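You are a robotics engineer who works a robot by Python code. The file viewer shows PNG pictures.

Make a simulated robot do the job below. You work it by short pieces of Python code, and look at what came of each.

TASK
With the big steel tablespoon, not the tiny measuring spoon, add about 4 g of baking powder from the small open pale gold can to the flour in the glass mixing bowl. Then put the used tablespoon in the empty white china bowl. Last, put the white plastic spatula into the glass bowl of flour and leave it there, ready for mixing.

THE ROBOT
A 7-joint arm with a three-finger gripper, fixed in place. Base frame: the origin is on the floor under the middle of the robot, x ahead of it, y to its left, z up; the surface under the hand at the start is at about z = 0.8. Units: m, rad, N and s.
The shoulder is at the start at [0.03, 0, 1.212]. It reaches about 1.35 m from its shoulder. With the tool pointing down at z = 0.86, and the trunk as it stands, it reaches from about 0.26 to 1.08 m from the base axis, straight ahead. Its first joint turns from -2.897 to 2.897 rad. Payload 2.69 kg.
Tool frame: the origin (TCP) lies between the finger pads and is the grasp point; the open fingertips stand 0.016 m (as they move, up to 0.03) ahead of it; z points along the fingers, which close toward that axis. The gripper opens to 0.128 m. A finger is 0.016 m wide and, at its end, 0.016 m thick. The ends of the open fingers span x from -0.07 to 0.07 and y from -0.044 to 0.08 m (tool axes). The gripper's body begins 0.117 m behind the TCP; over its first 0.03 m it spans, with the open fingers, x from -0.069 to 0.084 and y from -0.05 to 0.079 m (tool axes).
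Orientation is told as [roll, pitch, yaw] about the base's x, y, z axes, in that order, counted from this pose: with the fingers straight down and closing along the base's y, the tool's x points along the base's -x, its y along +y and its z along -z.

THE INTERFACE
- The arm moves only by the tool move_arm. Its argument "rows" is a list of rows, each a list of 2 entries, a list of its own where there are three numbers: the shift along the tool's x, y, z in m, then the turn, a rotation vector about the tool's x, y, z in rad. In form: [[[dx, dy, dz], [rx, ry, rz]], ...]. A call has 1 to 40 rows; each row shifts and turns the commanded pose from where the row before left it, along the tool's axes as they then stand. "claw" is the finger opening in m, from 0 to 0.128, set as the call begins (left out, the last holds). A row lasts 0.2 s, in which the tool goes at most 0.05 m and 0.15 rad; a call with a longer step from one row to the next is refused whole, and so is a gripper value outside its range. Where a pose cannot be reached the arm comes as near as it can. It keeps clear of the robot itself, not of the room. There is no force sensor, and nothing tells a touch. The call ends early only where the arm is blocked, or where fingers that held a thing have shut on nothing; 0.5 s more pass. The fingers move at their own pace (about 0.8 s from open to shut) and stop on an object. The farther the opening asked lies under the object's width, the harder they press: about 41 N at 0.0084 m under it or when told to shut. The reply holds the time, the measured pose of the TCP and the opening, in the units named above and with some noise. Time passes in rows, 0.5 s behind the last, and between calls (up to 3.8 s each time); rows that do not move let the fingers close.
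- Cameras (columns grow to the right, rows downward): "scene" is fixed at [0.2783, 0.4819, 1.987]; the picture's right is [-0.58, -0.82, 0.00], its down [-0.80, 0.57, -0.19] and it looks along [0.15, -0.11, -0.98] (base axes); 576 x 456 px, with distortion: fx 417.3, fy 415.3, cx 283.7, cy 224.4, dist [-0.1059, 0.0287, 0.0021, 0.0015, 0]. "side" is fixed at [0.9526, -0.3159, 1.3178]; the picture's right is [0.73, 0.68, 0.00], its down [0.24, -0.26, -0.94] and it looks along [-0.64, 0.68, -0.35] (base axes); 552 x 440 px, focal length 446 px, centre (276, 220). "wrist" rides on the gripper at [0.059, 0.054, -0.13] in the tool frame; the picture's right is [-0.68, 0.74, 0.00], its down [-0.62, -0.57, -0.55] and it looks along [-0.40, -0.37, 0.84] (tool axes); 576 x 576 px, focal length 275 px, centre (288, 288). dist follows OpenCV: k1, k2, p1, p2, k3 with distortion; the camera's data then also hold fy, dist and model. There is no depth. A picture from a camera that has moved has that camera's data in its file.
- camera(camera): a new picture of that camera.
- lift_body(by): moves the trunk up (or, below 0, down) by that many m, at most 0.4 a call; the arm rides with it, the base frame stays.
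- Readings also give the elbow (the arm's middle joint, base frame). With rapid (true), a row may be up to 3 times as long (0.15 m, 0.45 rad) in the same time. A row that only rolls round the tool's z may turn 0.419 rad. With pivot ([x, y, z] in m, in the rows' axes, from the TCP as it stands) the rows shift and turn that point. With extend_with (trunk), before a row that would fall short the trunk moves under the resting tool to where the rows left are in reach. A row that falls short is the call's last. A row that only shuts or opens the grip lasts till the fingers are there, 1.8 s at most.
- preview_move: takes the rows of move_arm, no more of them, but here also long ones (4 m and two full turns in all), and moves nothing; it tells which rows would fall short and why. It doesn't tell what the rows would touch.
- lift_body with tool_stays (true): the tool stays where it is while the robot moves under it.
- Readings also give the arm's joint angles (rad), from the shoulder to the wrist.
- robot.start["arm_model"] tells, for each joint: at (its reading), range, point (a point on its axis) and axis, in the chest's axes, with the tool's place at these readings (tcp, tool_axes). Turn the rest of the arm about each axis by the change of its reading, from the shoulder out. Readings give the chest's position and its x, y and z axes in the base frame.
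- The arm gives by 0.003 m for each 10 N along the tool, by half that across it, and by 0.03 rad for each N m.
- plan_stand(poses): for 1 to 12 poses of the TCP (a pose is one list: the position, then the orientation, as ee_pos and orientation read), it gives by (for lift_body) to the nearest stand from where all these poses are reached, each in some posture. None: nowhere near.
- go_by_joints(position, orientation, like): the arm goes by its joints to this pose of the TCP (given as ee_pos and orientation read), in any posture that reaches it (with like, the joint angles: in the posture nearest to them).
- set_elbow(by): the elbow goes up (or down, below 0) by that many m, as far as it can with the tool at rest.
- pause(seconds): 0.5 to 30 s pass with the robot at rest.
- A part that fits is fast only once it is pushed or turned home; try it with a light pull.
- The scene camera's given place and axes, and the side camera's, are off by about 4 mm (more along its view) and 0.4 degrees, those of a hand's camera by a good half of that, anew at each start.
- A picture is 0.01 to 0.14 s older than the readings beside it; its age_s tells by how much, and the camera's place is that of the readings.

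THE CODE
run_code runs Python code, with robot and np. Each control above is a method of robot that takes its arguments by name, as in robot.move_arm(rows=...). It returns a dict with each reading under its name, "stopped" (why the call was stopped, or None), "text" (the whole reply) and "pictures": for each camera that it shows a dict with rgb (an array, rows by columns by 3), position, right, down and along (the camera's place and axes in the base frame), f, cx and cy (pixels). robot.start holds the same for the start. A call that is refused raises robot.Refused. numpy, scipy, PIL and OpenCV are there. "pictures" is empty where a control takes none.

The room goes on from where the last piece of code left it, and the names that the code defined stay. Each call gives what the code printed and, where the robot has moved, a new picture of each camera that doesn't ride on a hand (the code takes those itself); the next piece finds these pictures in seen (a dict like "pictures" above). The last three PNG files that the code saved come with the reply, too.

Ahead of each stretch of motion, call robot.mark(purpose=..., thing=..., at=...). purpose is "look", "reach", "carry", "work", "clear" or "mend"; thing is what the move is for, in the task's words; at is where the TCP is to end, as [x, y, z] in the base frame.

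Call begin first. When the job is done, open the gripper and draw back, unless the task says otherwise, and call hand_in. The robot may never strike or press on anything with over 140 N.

Request:
begin()

```text
The code runs in /workdir/runs/start0.
time: 0.0
ee_pos: [0.7198, 0.281, 1.1257]
orientation: [0.0, -0.001, 0.0]
opening: 0.1282
joint angles: [-0.387, 0.393, 0.236, 1.56, 0.0, 0.953, 0.387]
elbow: [0.309, 0.1164, 1.6611]
trunk travel left (down, up): [-0.159, 0.191]
chest position: [0.0006, -0.0004, 1.2118]
chest axes: [[1.0, 0.0004, -0.0001], [-0.0004, 1.0, -0.0001], [0.0001, 0.0001, 1.0]]
at 0 s; pictures: scene, side
```

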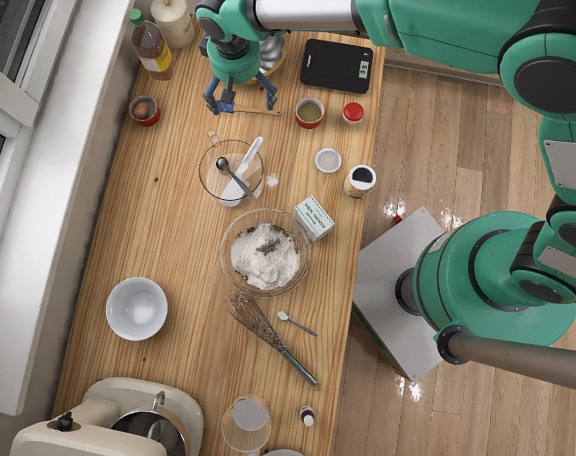

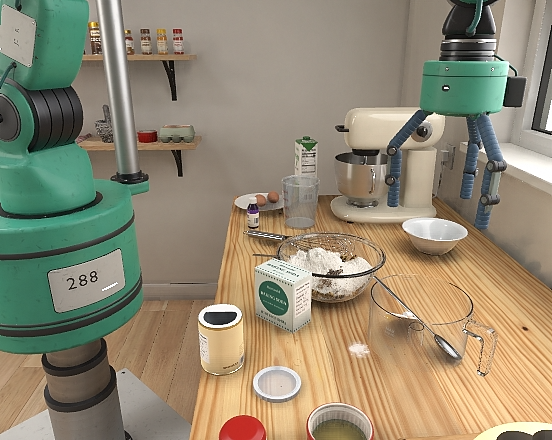

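```python
from PIL import Image
import cv2
print(robot.start.keys())
print(robot.start['text'])
print(robot.start['arm_model'])
P=robot.start['pictures']
for k,v in P.items(): print(k,{a:b for a,b in v.items() if a!='rgb'})
def crop(p,box,s,name):
    im=Image.fromarray(p['rgb'] if isinstance(p,dict) else p).crop(box)
    im=im.resize((im.width*s,im.height*s),Image.BICUBIC); im.save(name)
crop(P['scene'],(180,110,390,310),5,'a.png')
crop(P['side'],(180,210,520,430),4,'b.png')
r=robot.camera(camera='wrist')
print(r['text'])
w=r['pictures']['wrist']; print({a:b for a,b in w.items() if a!='rgb'})
crop(w,(0,0,576,576),2,'c.png')
```

```text
dict_keys(['stopped', 'text', 'time', 'ee_pos', 'orientation', 'opening', 'joint angles', 'elbow', 'trunk travel left (down, up)', 'chest position', 'chest axes', 'pictures', 'arm_model'])
time: 0.0
ee_pos: [0.7198, 0.281, 1.1257]
orientation: [0.0, -0.001, 0.0]
opening: 0.1282
joint angles: [-0.387, 0.393, 0.236, 1.56, 0.0, 0.953, 0.387]
elbow: [0.309, 0.1164, 1.6611]
trunk travel left (down, up): [-0.159, 0.191]
chest position: [0.0006, -0.0004, 1.2118]
chest axes: [[1.0, 0.0004, -0.0001], [-0.0004, 1.0, -0.0001], [0.0001, 0.0001, 1.0]]
{'at': [-0.38764, 0.392, 0.23562, 1.56067, 0.0, 0.95312, 0.38729], 'range': [[-2.86234, 2.86234], [-1.46608, 2.05949], [-0.45379, 1.65806], [0.03491, 2.56563], [-2.86234, 2.86234], [-2.00713, 2.00713], [-3.00197, 3.00197]], 'point': [[0.0299, -0.0001, -0.1777], [0.0299, -0.0001, 0.0003], [0.1273, 0.0397, 0.255], [0.3108, 0.1146, 0.4517], [0.4579, 0.1747, 0.3941], [0.719, 0.2813, 0.1938], [0.719, 0.2813, 0.1238]], 'axis': [[0.0001, 0.0001, -1.0], [-0.3781, 0.9258, 0.0], [-0.3781, 0.9258, 0.0], [-0.3781, 0.9258, 0.0], [0.7548, 0.3083, -0.579], [-0.3781, 0.9258, 0.0], [0.0001, 0.0, -1.0]], 'slides': [False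, False, False, False, False, False, False], 'tcp': [0.7191, 0.2814, -0.0862], 'tool_axes': [[-1.0, -0.0004, -0.0001], [-0.0004, 1.0, 0.0], [0.0001, 0.0, -1.0]]}
scene {'position': array([0.2783, 0.4819, 1.987 ]), 'right': array([-0.5755, -0.8178,  0.    ]), 'down': array([-0.8031,  0.5652, -0.1886]), 'along': array([ 0.1542, -0.1085, -0.9821]), 'f': 417.3, 'cx': 283.7, 'cy': 224.4, 'fy': 415.3, 'dist': array([-0.1059,  0.0287,  0.0021,  0.0015,  0.    ]), 'model': 'radial', 'age_s': 0.044}
wrist {'position': array([0.6605, 0.3361, 1.2555]), 'right': array([ 0.6767,  0.7363, -0.0009]), 'down': array([ 0.6157, -0.5653,  0.5489]), 'along': array([ 0.4036, -0.372 , -0.8359]), 'f': 274.8, 'cx': 288.0, 'cy': 288.0, 'age_s': 0.032}
side {'position': array([ 0.9526, -0.3159,  1.3178]), 'right': array([0.7287, 0.6849, 0.    ]), 'down': array([ 0.2397, -0.2551, -0.9367]), 'along': array([-0.6415,  0.6826, -0.35  ]), 'f': 446.2, 'cx': 276.0, 'cy': 220.0, 'age_s': 0.018}
taken
{'position': array([0.6605, 0.3361, 1.2555]), 'right': array([ 0.6767,  0.7363, -0.0009]), 'down': array([ 0.6157, -0.5653,  0.5489]), 'along': array([ 0.4036, -0.372 , -0.8359]), 'f': 274.8, 'cx': 288.0, 'cy': 288.0, 'age_s': 0.032}
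at 0 s; pictures: a.png, b.png, c.png
```

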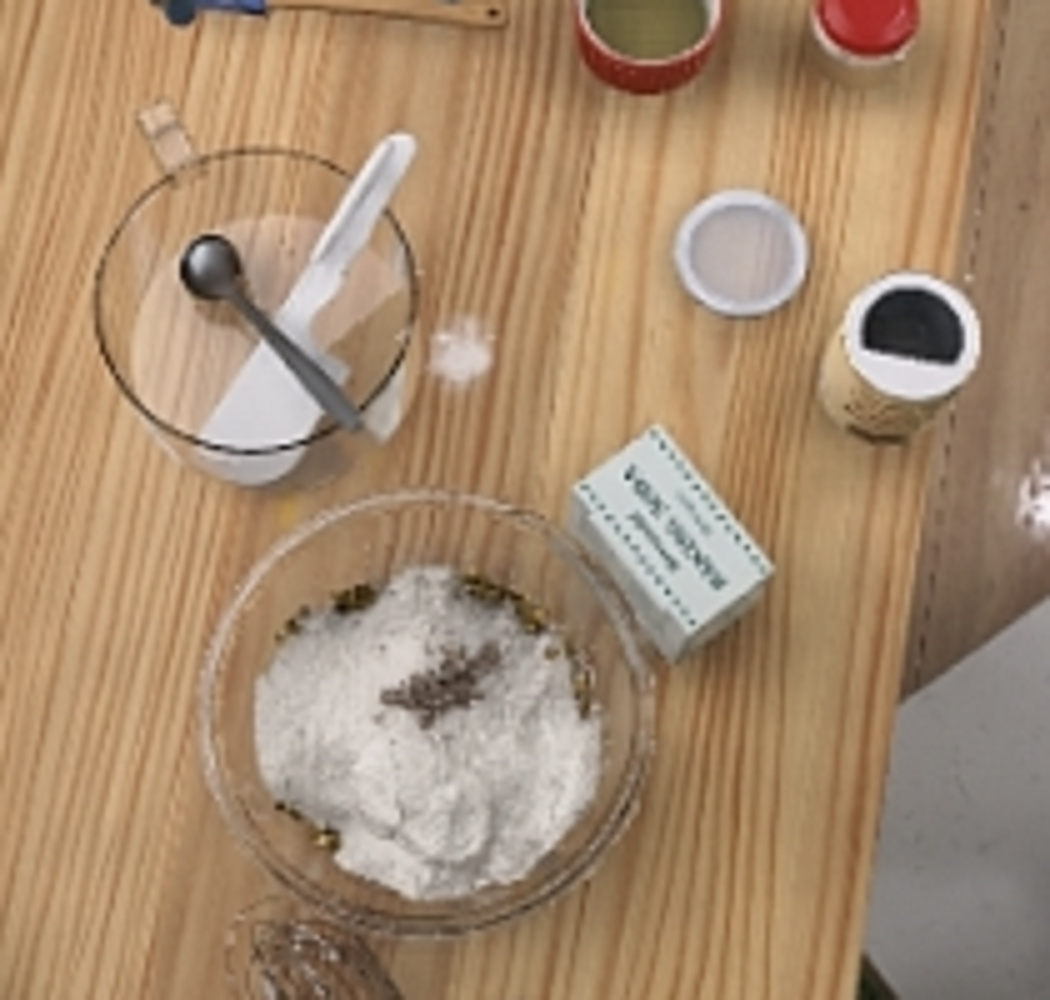

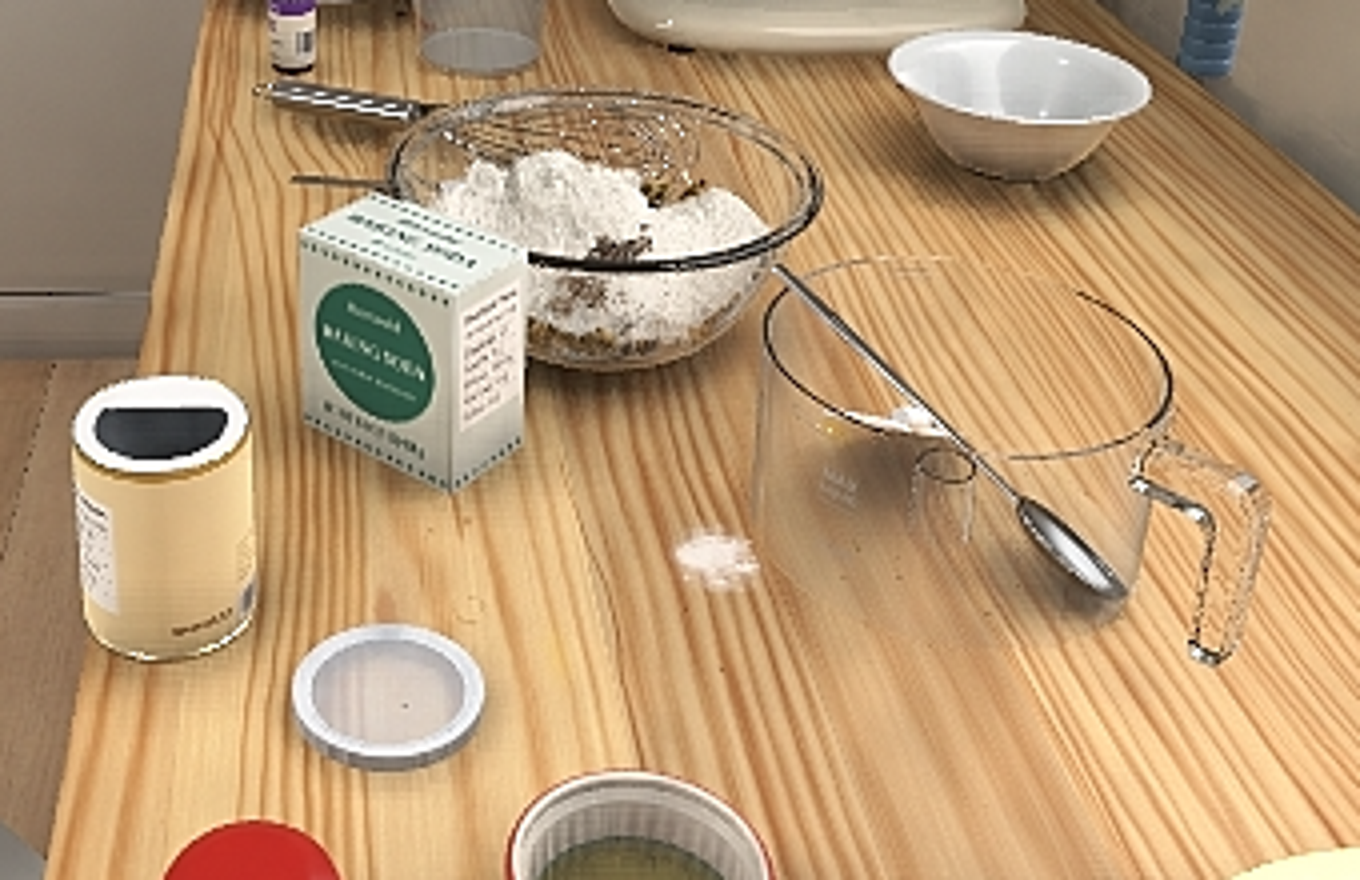

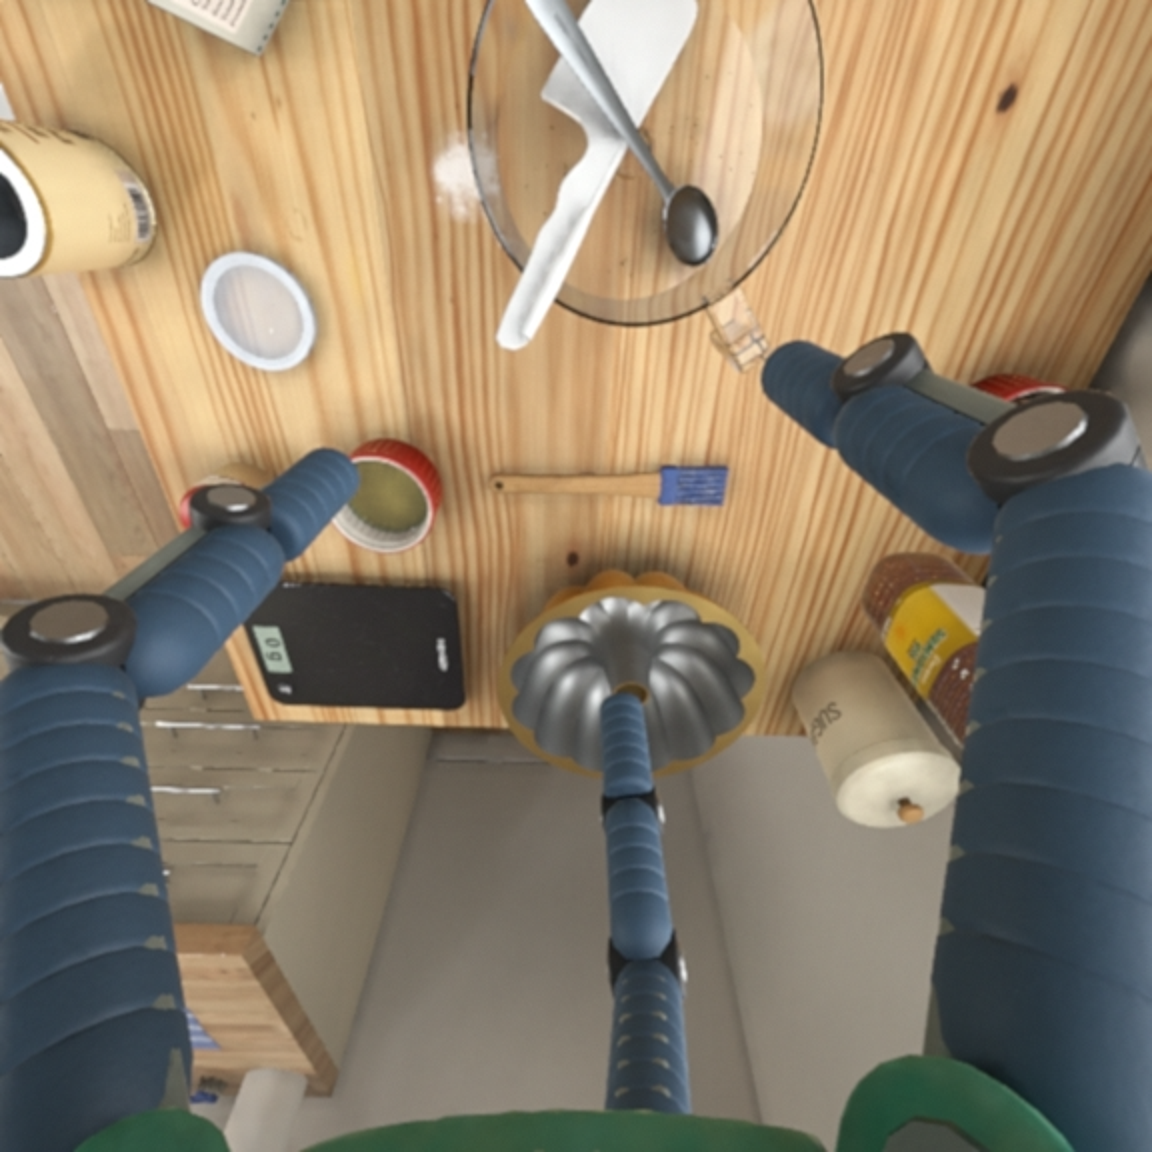

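```python
from scipy.spatial.transform import Rotation as Rot
from scipy.optimize import least_squares
np.set_printoptions(precision=4,suppress=True,linewidth=150)
def KD(p):
    K=np.array([[p['f'],0,p['cx']],[0,p.get('fy',p['f']),p['cy']],[0,0,1.]])
    return K,np.array(p.get('dist',np.zeros(5)),float)
def RC(p):
    M=np.array([p['right'],p['down'],p['along']],float)
    u,s,vt=np.linalg.svd(M); return u@vt
def ray(p,uv):
    K,D=KD(p)
    xy=cv2.undistortPoints(np.array(uv,float).reshape(-1,1,2),K,D).reshape(2)
    d=RC(p).T@np.array([xy[0],xy[1],1]); return np.array(p['position']),d/np.linalg.norm(d)
def proj(p,X):
    K,D=KD(p); X=np.atleast_2d(np.array(X,float))
    Xc=(X-p['position'])@RC(p).T
    uv,_=cv2.projectPoints(Xc,np.zeros(3),np.zeros(3),K,D); return uv.reshape(-1,2)
def onz(p,uv,z):
    o,d=ray(p,uv); return o+d*(z-o[2])/d[2]
def tri(*obs):
    A=np.zeros((3,3));b=np.zeros(3);rs=[]
    for p,uv in obs:
        o,d=ray(p,uv);M=np.eye(3)-np.outer(d,d);A+=M;b+=M@o;rs.append((o,M))
    X=np.linalg.solve(A,b)
    return X,[round(float(np.linalg.norm(M@(X-o))),4) for o,M in rs]
def avg(cam,n=6):
    ps=[robot.camera(camera=cam)['pictures'][cam] for i in range(n)]
    p=dict(ps[0]); p['rgb']=np.mean([q['rgb'].astype(float) for q in ps],0).round().astype(np.uint8)
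    for k in ['position','right','down','along']: p[k]=np.mean([q[k] for q in ps],0)
    return p
from PIL import ImageDraw
def view(p,box,s,name,lines=(),pts=(),gamma=1.0,grid=10):
    a=p['rgb']
    if gamma!=1: a=(255*(a/255.)**gamma).astype(np.uint8)
    im=Image.fromarray(a).crop(box); im=im.resize((int(im.width*s),int(im.height*s)),Image.BICUBIC)
    d=ImageDraw.Draw(im)
    f=lambda uv:((uv[0]-box[0]+0.5)*s,(uv[1]-box[1]+0.5)*s)
    if grid:
        for u in range((box[0]//grid+1)*grid,box[2],grid):
            x=f((u,0))[0]; d.line([(x,0),(x,8)],fill='blue'); d.text((x+2,8),str(u),fill='blue')
        for v in range((box[1]//grid+1)*grid,box[3],grid):
            y=f((0,v))[1]; d.line([(0,y),(8,y)],fill='blue'); d.text((10,y-5),str(v),fill='blue')
    cols=['red','lime','cyan','magenta','yellow','blue']
    for i,L in enumerate(lines):
        uv=proj(p,L); d.line([f(q) for q in uv],fill=cols[i%6],width=1)
    for i,X in enumerate(pts):
        x,y=f(proj(p,X)[0]); d.ellipse([x-3,y-3,x+3,y+3],outline=cols[i%6])
    im.save(name)
S0=avg('scene');D0=avg('side');W0=avg('wrist')
view(S0,(190,125,280,215),11,'a.png')
view(D0,(360,265,500,385),8,'b.png')
view(W0,(220,0,420,200),5,'c.png')
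```

```text
at 0 s; pictures: a.png, b.png, c.png
```

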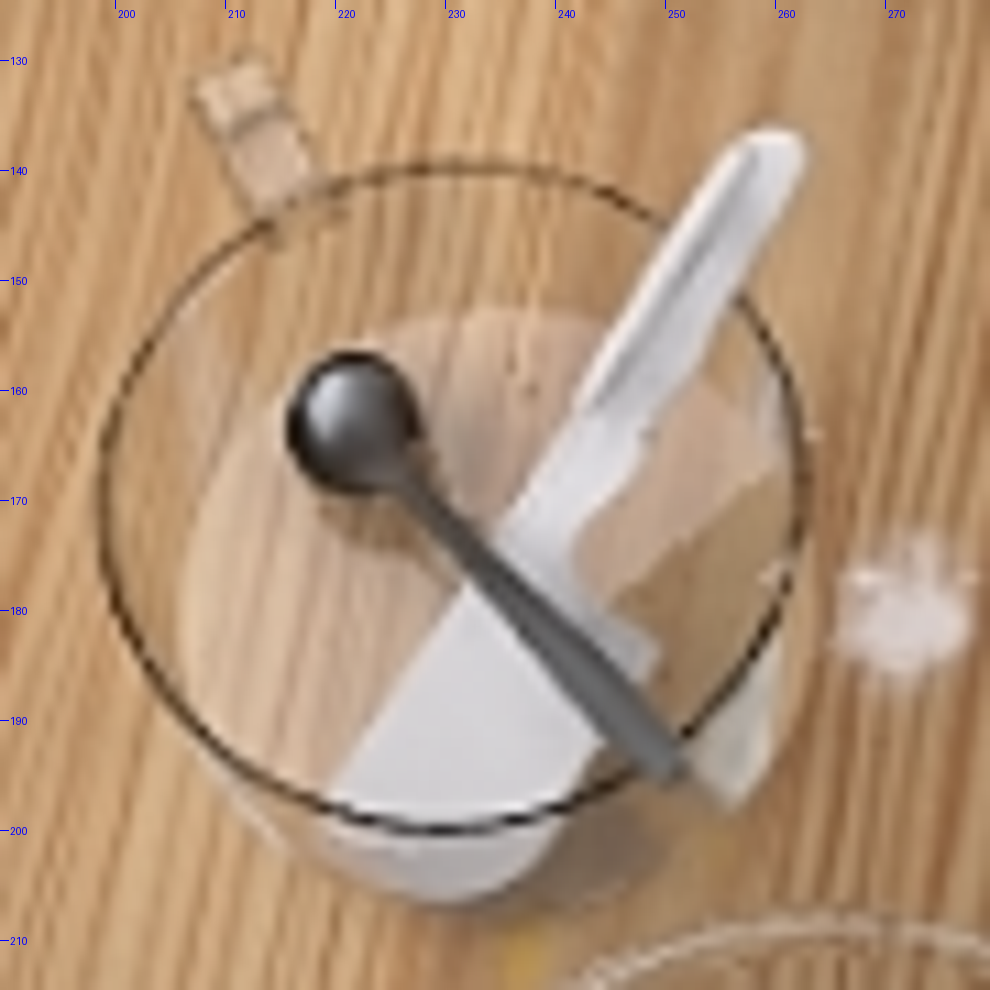

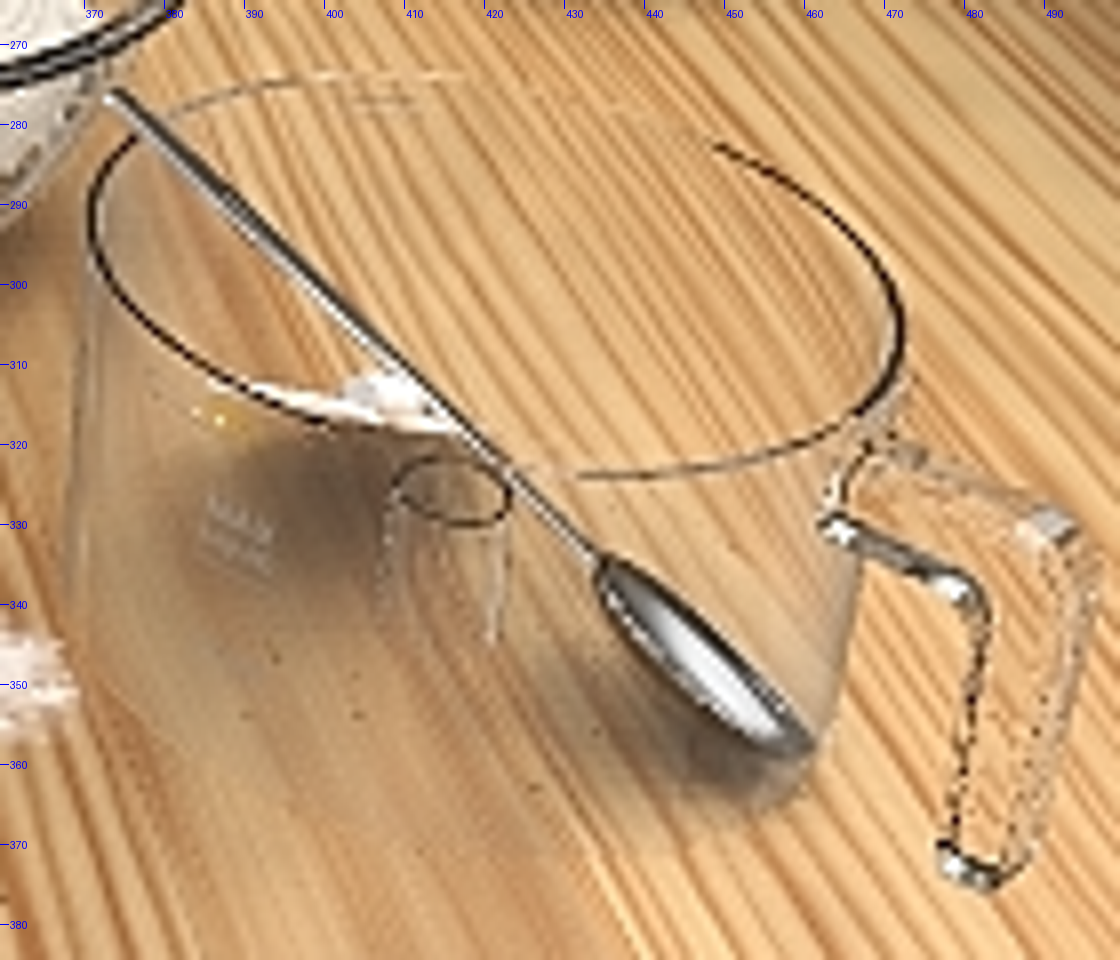

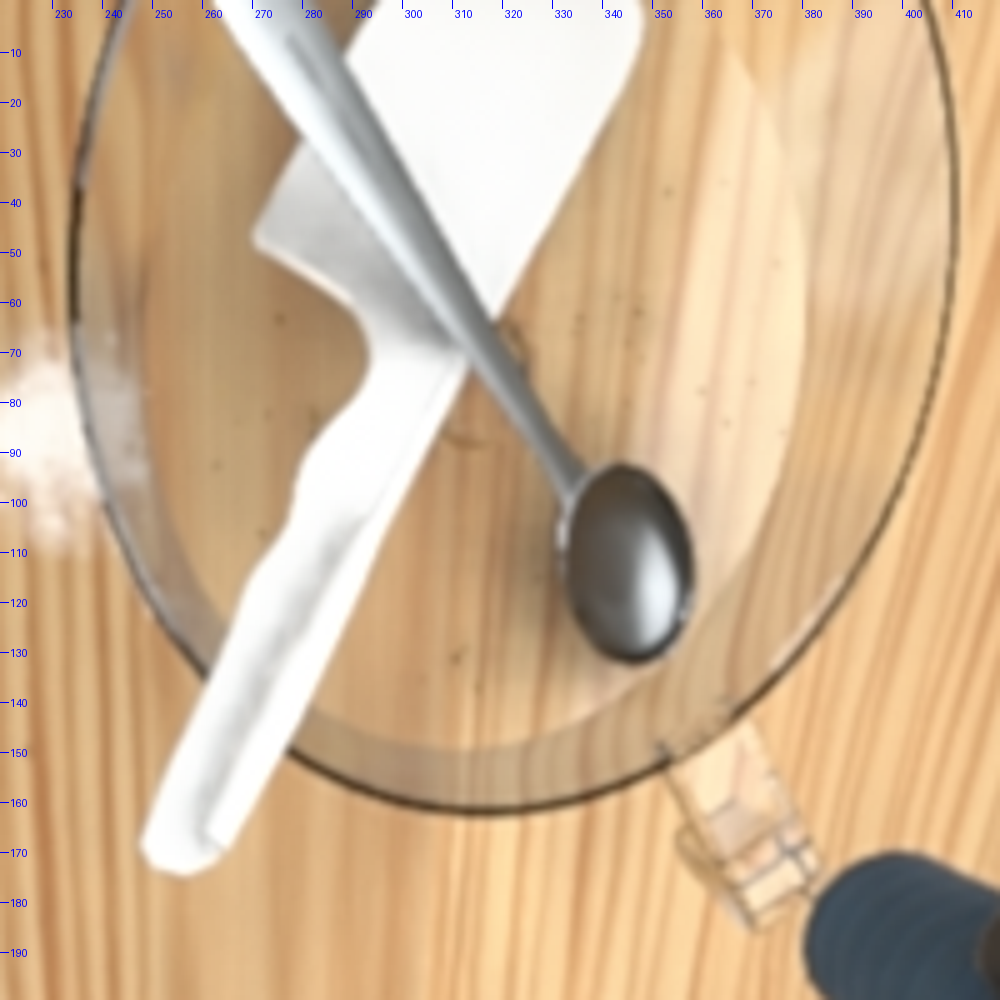

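```python
view(S0,(290,135,390,250),9,'a.png')
view(D0,(185,250,325,410),6,'b.png')
view(W0,(0,0,180,200),5,'c.png')
print('spoon end',tri((S0,(250.6,194.6)),(D0,(373,276))))
print('spoon bowl c',tri((S0,(221.6,162.8)),(D0,(447.4,346.3)),(W0,(345.3,112.3))))
print('spoon neck',tri((S0,(225.6,168)),(D0,(434.5,335)),(W0,(335,97))))
print('spat end',tri((S0,(260.5,136.7)),(W0,(255,174))))
print('lid',tri((S0,(328,160.2)),(D0,(276.7,382.3)),(W0,(129,155))))
print('flour spot',tri((S0,(271.8,181)),(D0,(358.5,349.5)),(W0,(232,87))))
print('knot',tri((S0,(156,179.5)),(W0,(503,48.5))))
```

```text
spoon end (array([0.5607, 0.3856, 0.9099]), [0.0049, 0.0049])
spoon bowl c (array([0.7166, 0.3919, 0.8199]), [0.0046, 0.0019, 0.0033])
spoon neck (array([0.6919, 0.3911, 0.8323]), [0.0054, 0.0028, 0.0039])
spat end (array([0.6808, 0.2713, 0.9272]), [0.0048, 0.0048])
lid (array([0.5449, 0.1251, 0.8062]), [0.0063, 0.0039, 0.0028])
flour spot (array([0.5911, 0.299 , 0.799 ]), [0.005, 0.0036, 0.0032])
knot (array([0.803 , 0.5854, 0.7859]), [0.0009, 0.0009])
at 0 s; pictures: a.png, b.png, c.png
```

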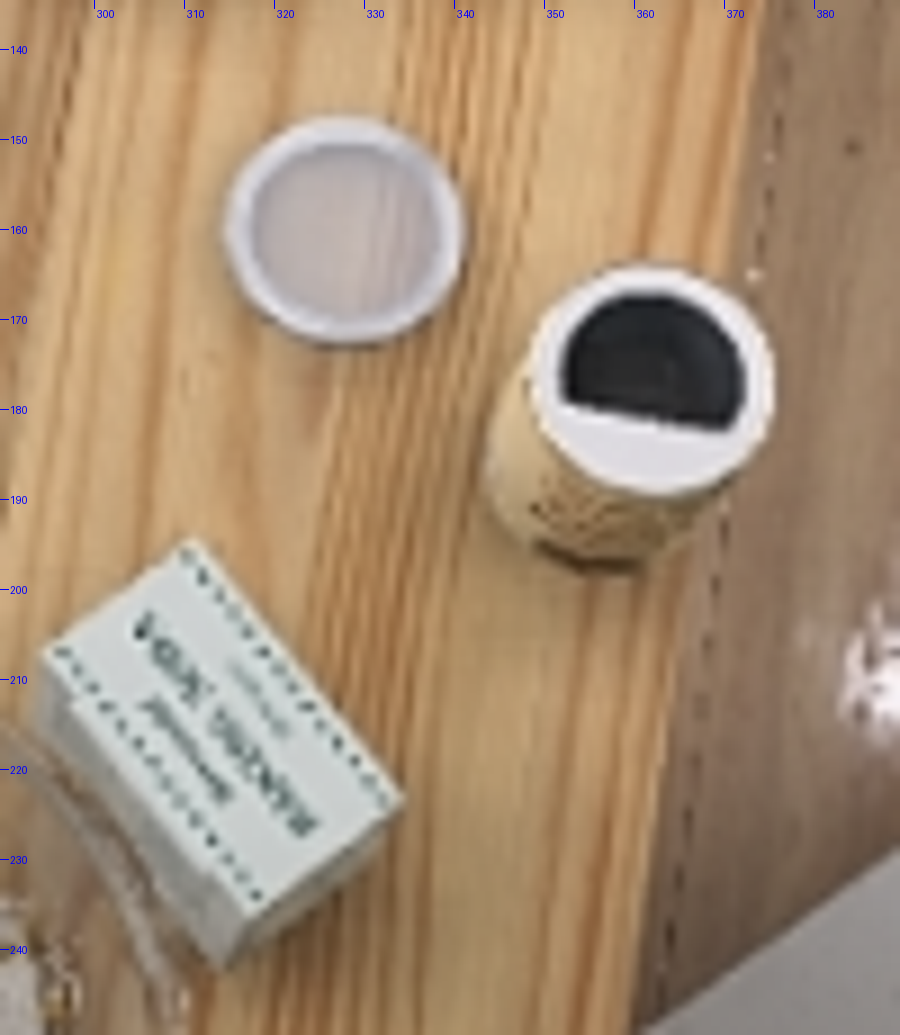

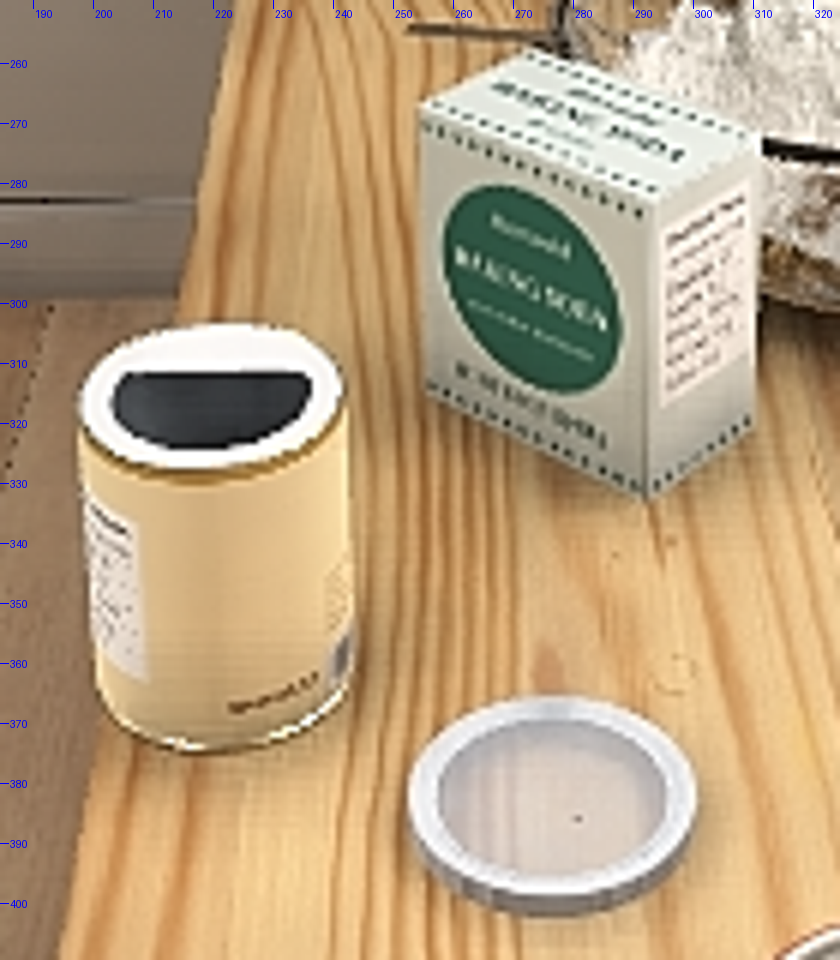

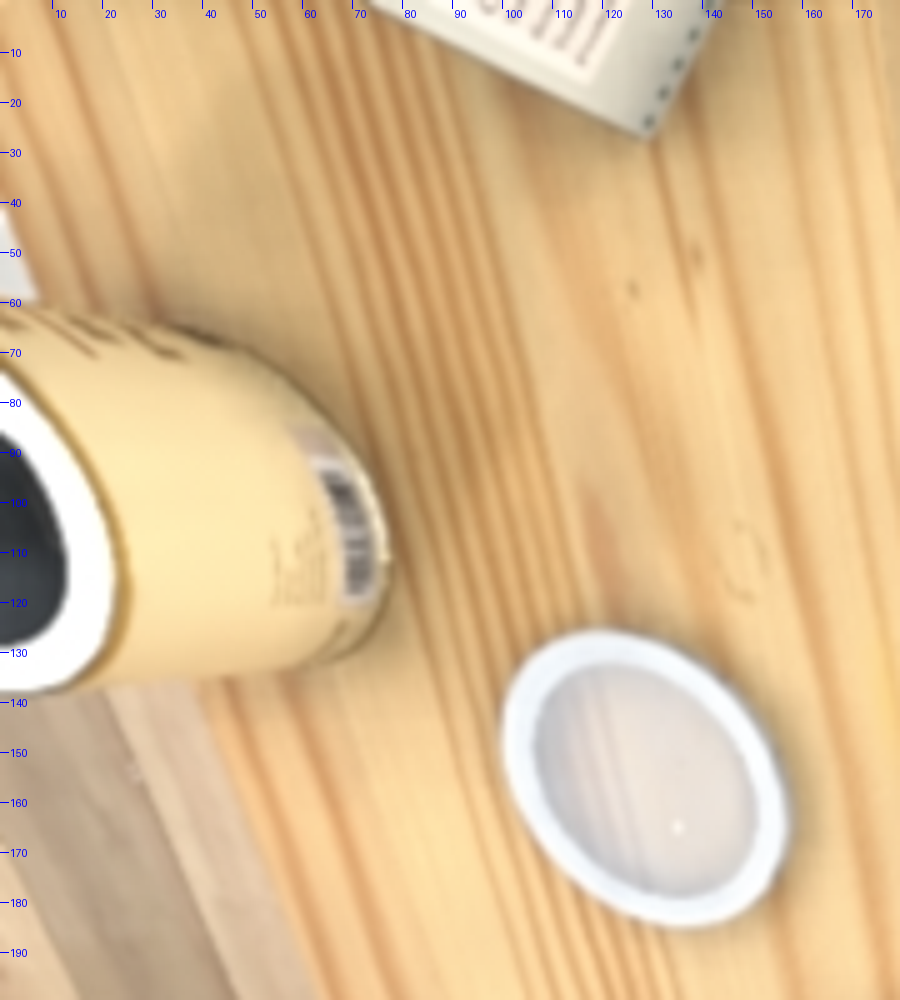

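```python
S0=avg('scene',24);D0=avg('side',16);W0=avg('wrist',16)
q=dict(S0); q['rgb']=np.clip((S0['rgb'].astype(float)-20)*6,0,255).astype(np.uint8)
view(q,(342,158,382,198),22,'a.png',grid=5)
view(D0,(370,40,530,240),5,'b.png')
view(S0,(185,0,305,130),8,'c.png')
```

```text
at 0 s; pictures: a.png, b.png, c.png
```

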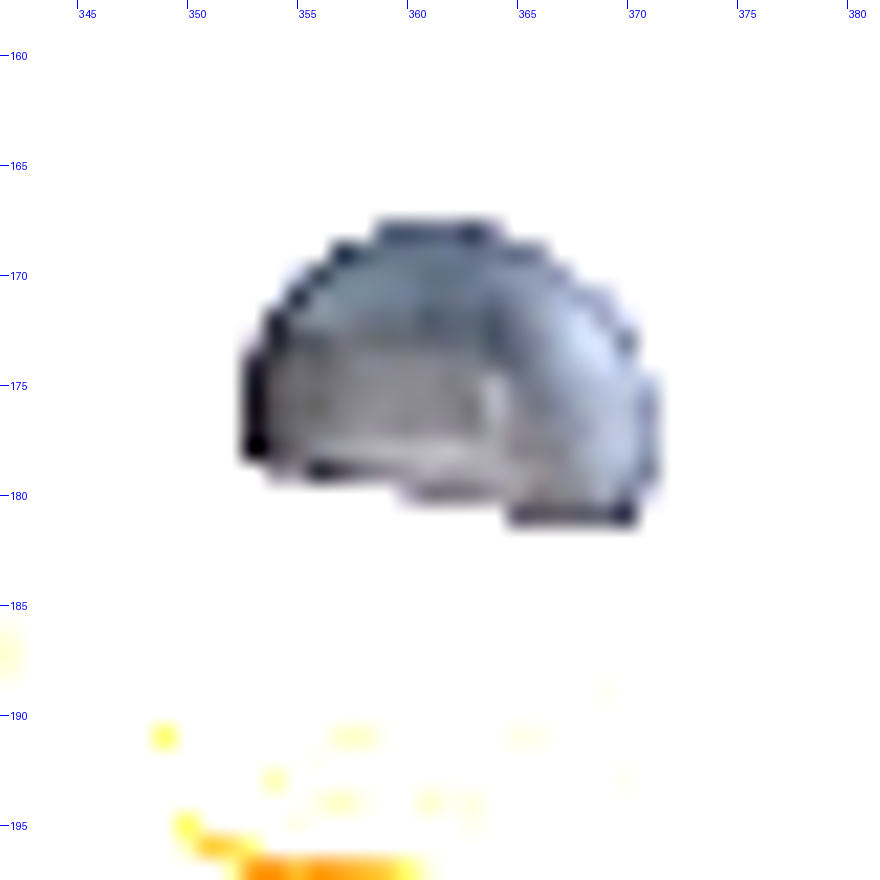

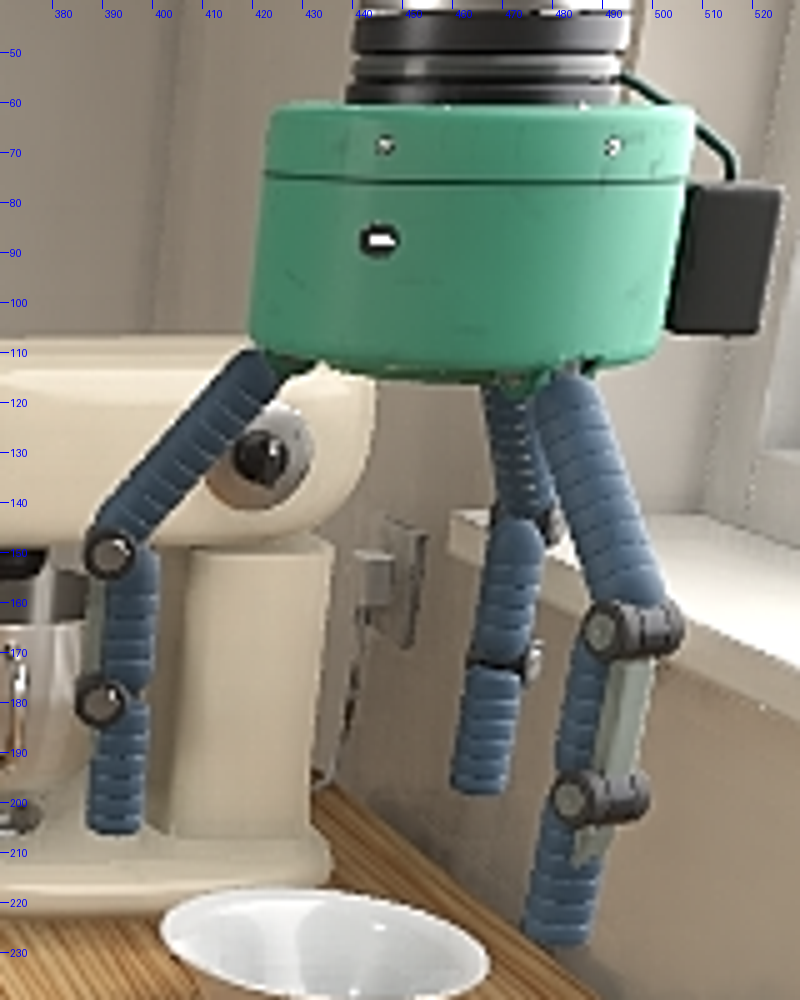

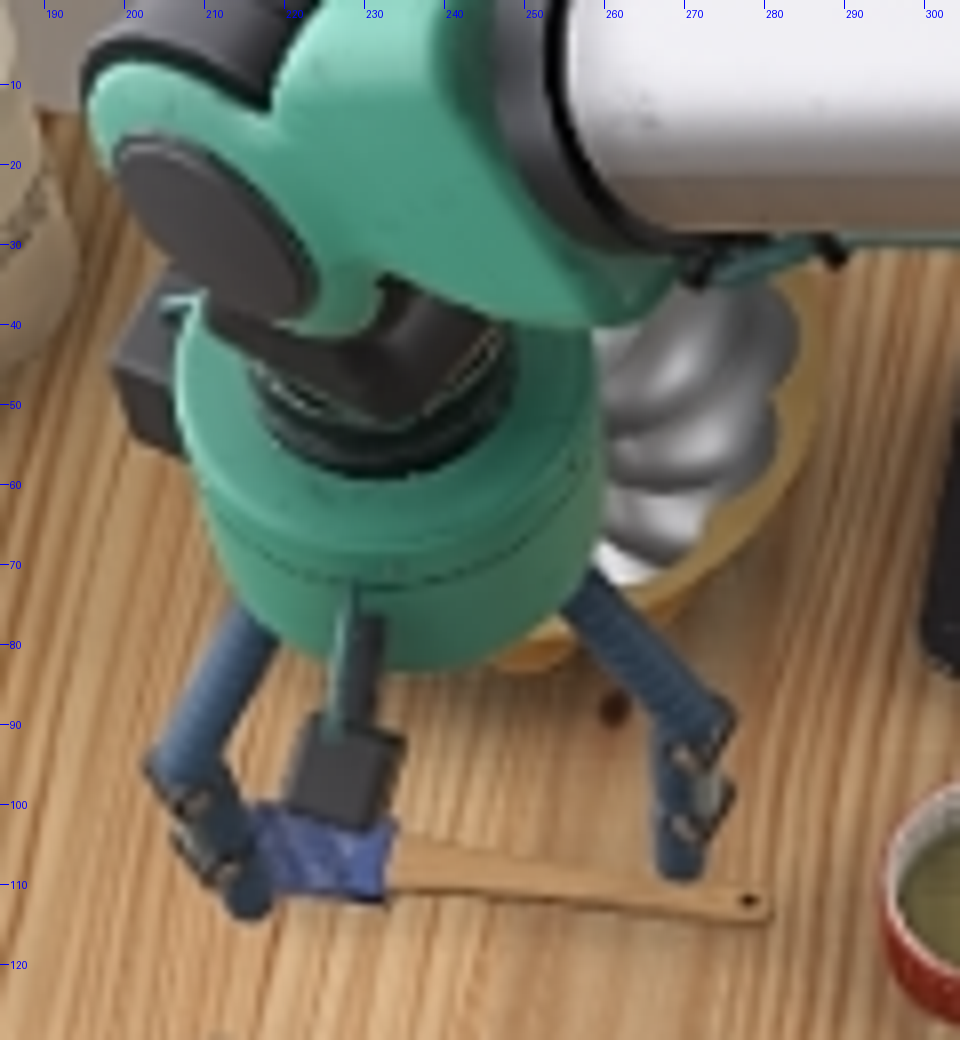

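```python
def tiles(items,name,h=10,s=10,ncol=5):
    W=(2*h+1)*s; n=len(items)
    out=Image.new('RGB',(W*ncol,W*((n+ncol-1)//ncol)))
    for i,(p,uv,lab) in enumerate(items):
        M=np.array([[s,0,W/2-0.5-s*uv[0]],[0,s,W/2-0.5-s*uv[1]]],float)
        a=cv2.warpAffine(p['rgb'],M,(W,W),flags=cv2.INTER_CUBIC)
        im=Image.fromarray(a); d=ImageDraw.Draw(im); c=W/2-0.5
        for a_,b_ in [((c-12,c),(c-4,c)),((c+4,c),(c+12,c)),((c,c-12),(c,c-4)),((c,c+4),(c,c+12))]: d.line([a_,b_],fill='cyan')
        d.text((2,2),lab,fill='blue'); d.rectangle([0,0,W-1,W-1],outline='white')
        out.paste(im,((i%ncol)*W,(i//ncol)*W))
    out.save(name)
LM={
'box1':{'S':(310.7,194.2),'D':(292.7,283)},
'box2':{'S':(334.4,223.2),'D':(254,267.3)},
'box3':{'S':(317.2,236.5),'D':(272.2,257)},
'box4':{'S':(293.7,207.2),'D':(311.3,272)},
'box1b':{'D':(292.2,333),'W0':(129.5,27.7)},
'sp1':{'D':(287,341.7),'W0':(126.3,57.5)},
'sp2':{'D':(296.2,339.6),'W0':(139,51)},
'lid':{'S':(327.8,160),'D':(276.6,381.8),'W0':(129.5,156)},
'knot1':{'S':(261,88),'W0':(286,279.3)},
'hole':{'S':(278,112),'W0':(248.5,242)},
'knot2':{'S':(156,179.5),'W0':(503,48.5),'D':(525,327)},
'bowlc':{'S':(221.6,162.8),'D':(447.4,346.3),'W0':(345.3,112.3)},
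'send':{'S':(250.6,194.6),'D':(373,276)},
'yel':{'S':(237,212),'D':(387.5,317.5)},
'knot3':{'S':(143.5,359.5),'D':(380,240)},
}
CAM={'S':S0,'D':D0,'W0':W0}
X=onz(S0,(143.5,359.5),0.8);print(X,proj(D0,X))
LM['knot3']['D']=tuple(proj(D0,X)[0])
tiles([(CAM[c],uv,k+c) for k,v in LM.items() for c,uv in v.items()],'a.png',h=9,s=9,ncol=7)
tcp=np.array([0.7198,0.281,1.1257])
def circ(c,r,n=48,a=(1,0,0),b=(0,1,0)):
    t=np.linspace(0,2*np.pi,n+1); return np.array(c)+r*(np.outer(np.cos(t),a)+np.outer(np.sin(t),b))
F=[tcp+np.array(v) for v in [(-0.0624,-0.036,-0.016),(0.0624,-0.036,-0.016),(0,0.072,-0.016)]]
view(D0,(370,160,510,240),8,'b.png',lines=[circ(f,0.008) for f in F])
view(W0,(130,150,450,400),4,'c.png',lines=[circ(f,0.008) for f in F])
```

```text
[0.3753 0.8916 0.8   ] [[407.7594 232.5356]]
at 0 s; pictures: a.png, b.png, c.png
```

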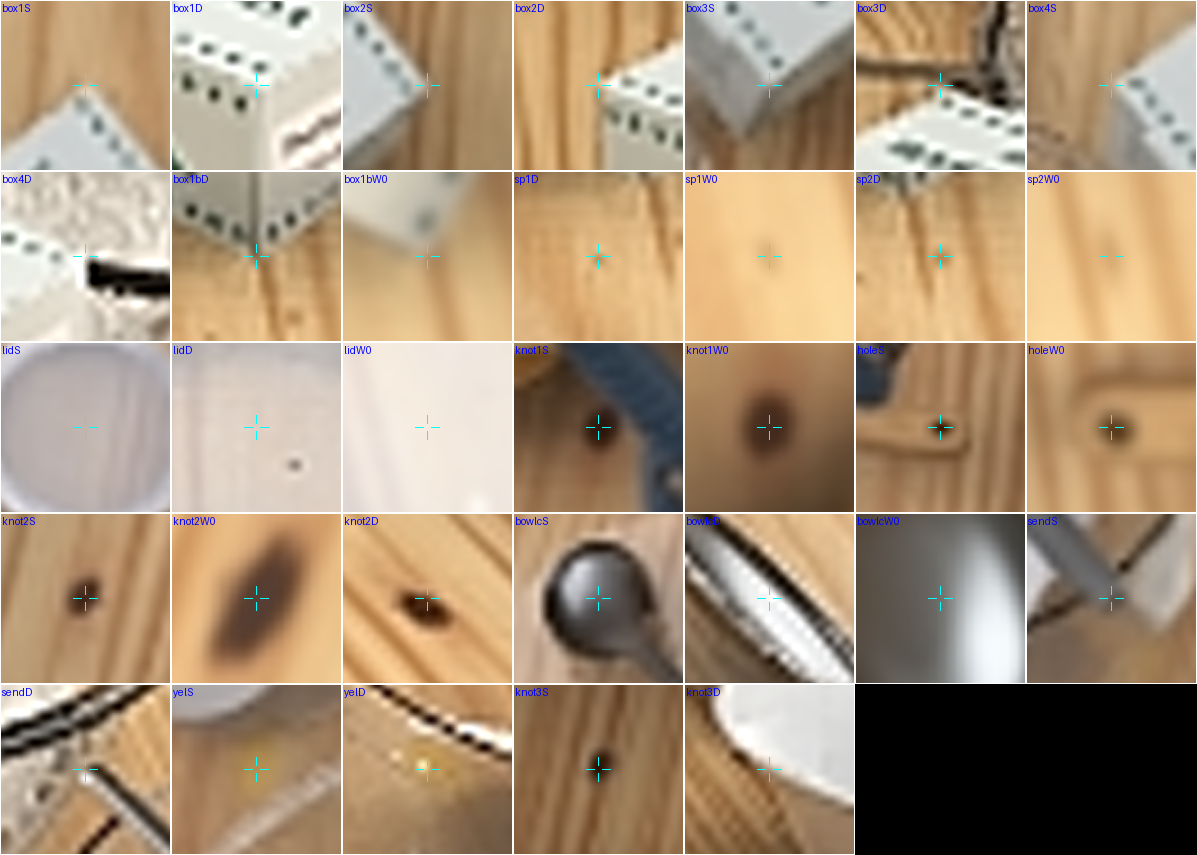

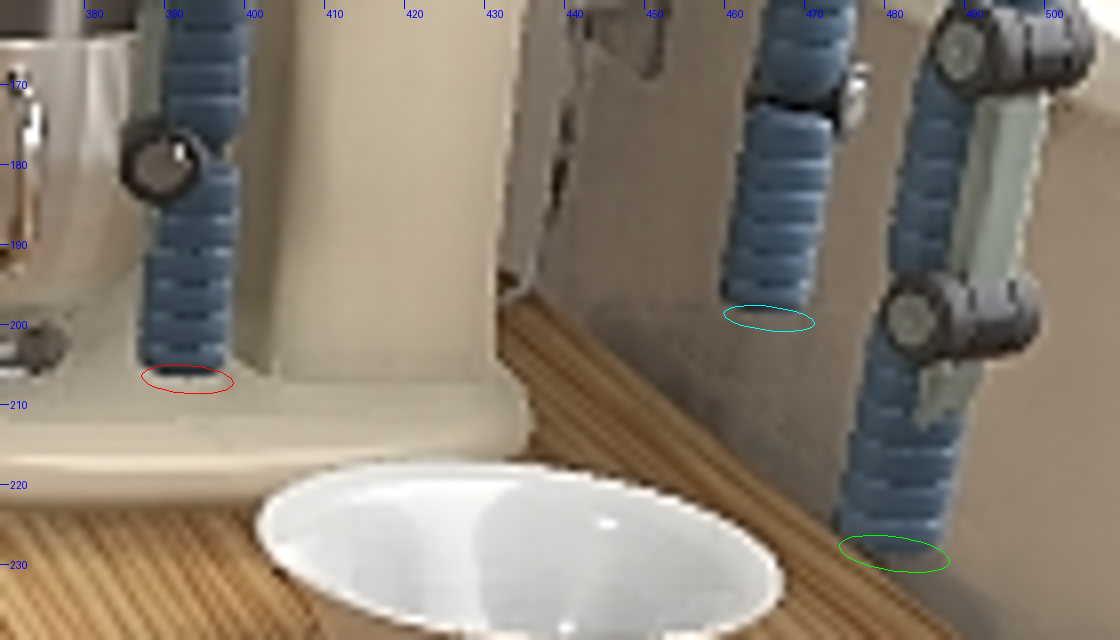

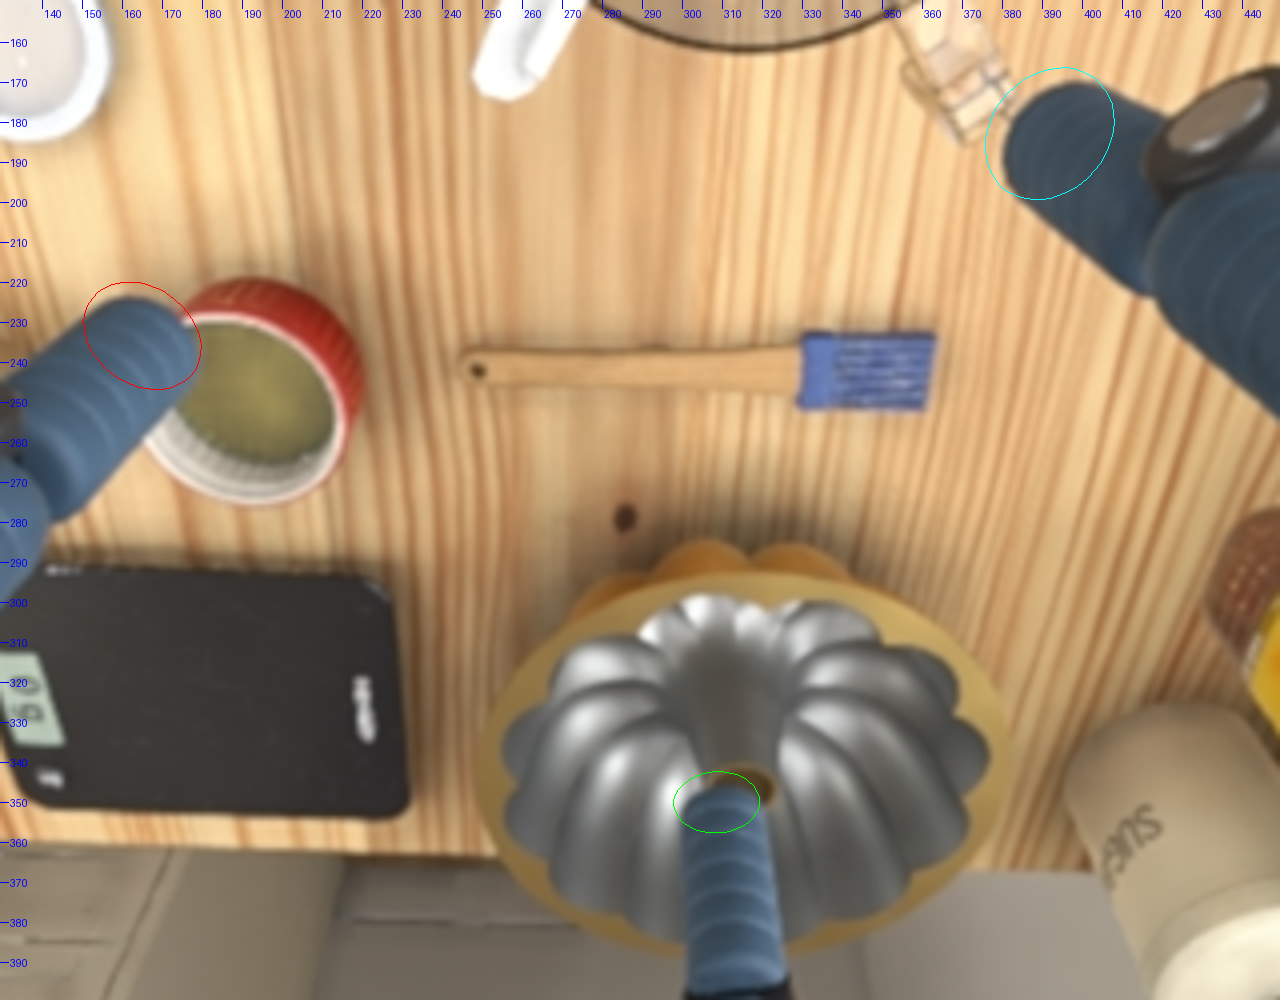

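```python
LM['knot2']['D']=(524.4,328.2); LM['knot2']['S']=(155.8,179.4); LM['knot2']['W0']=(503.3,48.6)
LM['knot3']={'S':(143.7,359.1),'D':(404.6,230.7)}
LM['sp1']['W0']=(126,57);LM['sp2']['W0']=(138.7,50.5);LM['box1b']['W0']=(129.3,27.3);LM['knot1']['W0']=(285.8,279.1)
LM['hole']['W0']=(248.9,242.2)
LM['box1']={'S':(310.7,194.4),'D':(293,283)}
onT={'box1b','sp1','sp2','knot1','knot2','knot3','yel'}
KN=[('D',F[0],(392.2,205.0)),('D',F[1],(480.7,226.6)),('D',F[2],(465,197.2)),
    ('W0',F[0],(165.8,235.3)),('W0',F[1],(310,352)),('W0',F[2],(393.8,184.8)),
    ('S',F[0],(269.3,107.4)),('S',F[2],(215.7,112.2))]
def adj(p,x):
    q=dict(p); R=RC(p); R2=Rot.from_rotvec(x[3:6]).as_matrix()@R
    q['position']=np.array(p['position'])+R.T@x[:3]; q['right'],q['down'],q['along']=R2; return q
def bundle():
    keys=list(LM)
    X0=np.array([tri(*[(CAM[c],uv) for c,uv in LM[k].items()])[0] for k in keys])
    def res(v):
        cs={c:adj(p,v[{'S':0,'D':6,'W':12}[c[0]]:][:6]) for c,p in CAM.items()}
        zt=v[18]; X=v[19:].reshape(-1,3); r=[]
        for i,k in enumerate(keys):
            for c,uv in LM[k].items(): r+=list((proj(cs[c],X[i])[0]-uv)/(0.8 if k in('yel','knot3','bowlc','lid','send') else 0.35))
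            if k in onT: r.append((X[i][2]-zt)/0.0003)
        for c,Xk,uv in KN: r+=list((proj(cs[c],Xk)[0]-uv)/(0.6 if c[0]!='W' else 1.0))
        sg=np.array([.004,.004,.006,.007,.007,.007])
        r+=list(v[0:6]/sg)+list(v[6:12]/sg)+list(v[12:18]/(sg*0.55))+[(zt-0.8)/0.005]
        return np.array(r)
    s=least_squares(res,np.r_[np.zeros(18),0.8,X0.ravel()])
    print('cost',s.cost,len(s.fun),'zt',s.x[18]); print(s.x[:18].reshape(3,6))
    return s.x[:18].reshape(3,6),s.x[18],dict(zip(keys,s.x[19:].reshape(-1,3)))
CAL,ZT,PT=bundle()
for k,v in PT.items(): print(k,v)
S=adj(S0,CAL[0]);D=adj(D0,CAL[1]);W=adj(W0,CAL[2])
print('can top',tri((S,(362,176.6)),(D,(219.7,315.2))))
print('edge L',tri((S,(352.3,179.3)),(D,(236.3,311.6))))
print('edge R',tri((S,(370.8,182.6)),(D,(205,311.4))))
print('spat end',tri((S,(260.5,136.7)),(W,(255,174))))
```

```text
cost 9.325594103547004 108 zt 0.8009019093782376
[[ 0.0024 -0.0004 -0.0059 -0.0014 -0.0059 -0.0026]
 [ 0.      0.0011  0.0031  0.0021 -0.0028 -0.0016]
 [-0.0007 -0.0011  0.001   0.0004 -0.      0.0007]]
box1 [0.4691 0.2481 0.9117]
box2 [0.3692 0.2436 0.9118]
box3 [0.3656 0.3014 0.9133]
box4 [0.4665 0.3059 0.9119]
box1b [0.4689 0.2483 0.8009]
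sp1 [0.4806 0.2199 0.801 ]
sp2 [0.4882 0.2375 0.8009]
lid [0.5449 0.1214 0.8065]
knot1 [0.8609 0.1451 0.8009]
hole [0.7576 0.1531 0.8116]
knot2 [0.7965 0.5759 0.8009]
bowlc [0.716  0.3881 0.819 ]
send [0.5616 0.3791 0.9091]
yel [0.5738 0.4296 0.8008]
knot3 [0.3728 0.8837 0.8009]
can top (array([0.4322, 0.0991, 0.8954]), [0.0007, 0.0007])
edge L (array([0.4423, 0.1265, 0.8945]), [0.0019, 0.0019])
edge R (array([0.4044, 0.0897, 0.8954]), [0.0006, 0.0006])
spat end (array([0.6809, 0.2646, 0.9189]), [0.0002, 0.0002])
at 0 s; pictures: none, as the robot has not moved
```

```python
def ortho(p,o,a,b,ha,hb,res,lines=(),tick=0.01,gain=None):
    a=np.array(a,float);b=np.array(b,float)
    us=np.arange(ha[0],ha[1],res);vs=np.arange(hb[1],hb[0],-res)
    U,V=np.meshgrid(us,vs);X=np.array(o)+U[...,None]*a+V[...,None]*b
    uv=proj(p,X.reshape(-1,3)).reshape(*U.shape,2).astype(np.float32)
    src=p['rgb'] if gain is None else np.clip((p['rgb'].astype(float)-gain[0])*gain[1],0,255).astype(np.uint8)
    im=Image.fromarray(cv2.remap(src,uv[...,0],uv[...,1],cv2.INTER_CUBIC));d=ImageDraw.Draw(im)
    f=lambda u,v:((u-ha[0])/res,(hb[1]-v)/res)
    for u in np.arange(np.ceil(ha[0]/tick),ha[1]/tick)*tick:
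        d.text((f(u,0)[0],0),str(round(u*1000)),fill='blue')
        for v in np.arange(np.ceil(hb[0]/tick),hb[1]/tick)*tick:
            x,y=f(u,v); d.rectangle([x-1,y-1,x+1,y+1],fill='red' if abs(u)<1e-6 or abs(v)<1e-6 else 'cyan')
    for v in np.arange(np.ceil(hb[0]/tick),hb[1]/tick)*tick: d.text((0,f(0,v)[1]),str(round(v*1000)),fill='blue')
    for L in lines: d.line([f(*q) for q in L],fill='lime')
    return im
def cat(ims,name,vert=False):
    if vert:
        out=Image.new('RGB',(max(i.width for i in ims),sum(i.height for i in ims)));y=0
        for i in ims: out.paste(i,(0,y));y+=i.height
    else:
        out=Image.new('RGB',(sum(i.width for i in ims),max(i.height for i in ims)));x=0
        for i in ims: out.paste(i,(x,0));x+=i.width
    out.save(name)
CANT=np.array([0.4322,0.0991,0.8954])
cat([ortho(p,CANT,(1,0,0),(0,1,0),(-.05,.05),(-.05,.05),0.0002) for p in (S,D,W)],'a.png')
ax=PT['bowlc']-PT['send'];Ls=np.linalg.norm(ax);ax/=Ls;print(Ls,ax,np.degrees(np.arcsin(ax[2])),np.degrees(np.arctan2(ax[1],ax[0])))
sd=np.cross([0,0,1],ax);sd/=np.linalg.norm(sd);nm=np.cross(ax,sd)
cat([ortho(p,PT['send'],ax,sd,(-.02,.23),(-.03,.03),0.0002) for p in (S,W,D)]+[ortho(D,PT['send'],ax,nm,(-.02,.23),(-.03,.03),0.0002)],'b.png',True)
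cat([ortho(p,(0.6,0.4,0.903),(1,0,0),(0,1,0),(-.3,.2),(-.2,.25),0.0007,tick=0.05) for p in (S,D)],'c.png')
```

```text
0.1790817273245893 [ 0.8627  0.0504 -0.5033] -30.21577677464946 3.345353237719454
at 0 s; pictures: a.png, b.png, c.png
```

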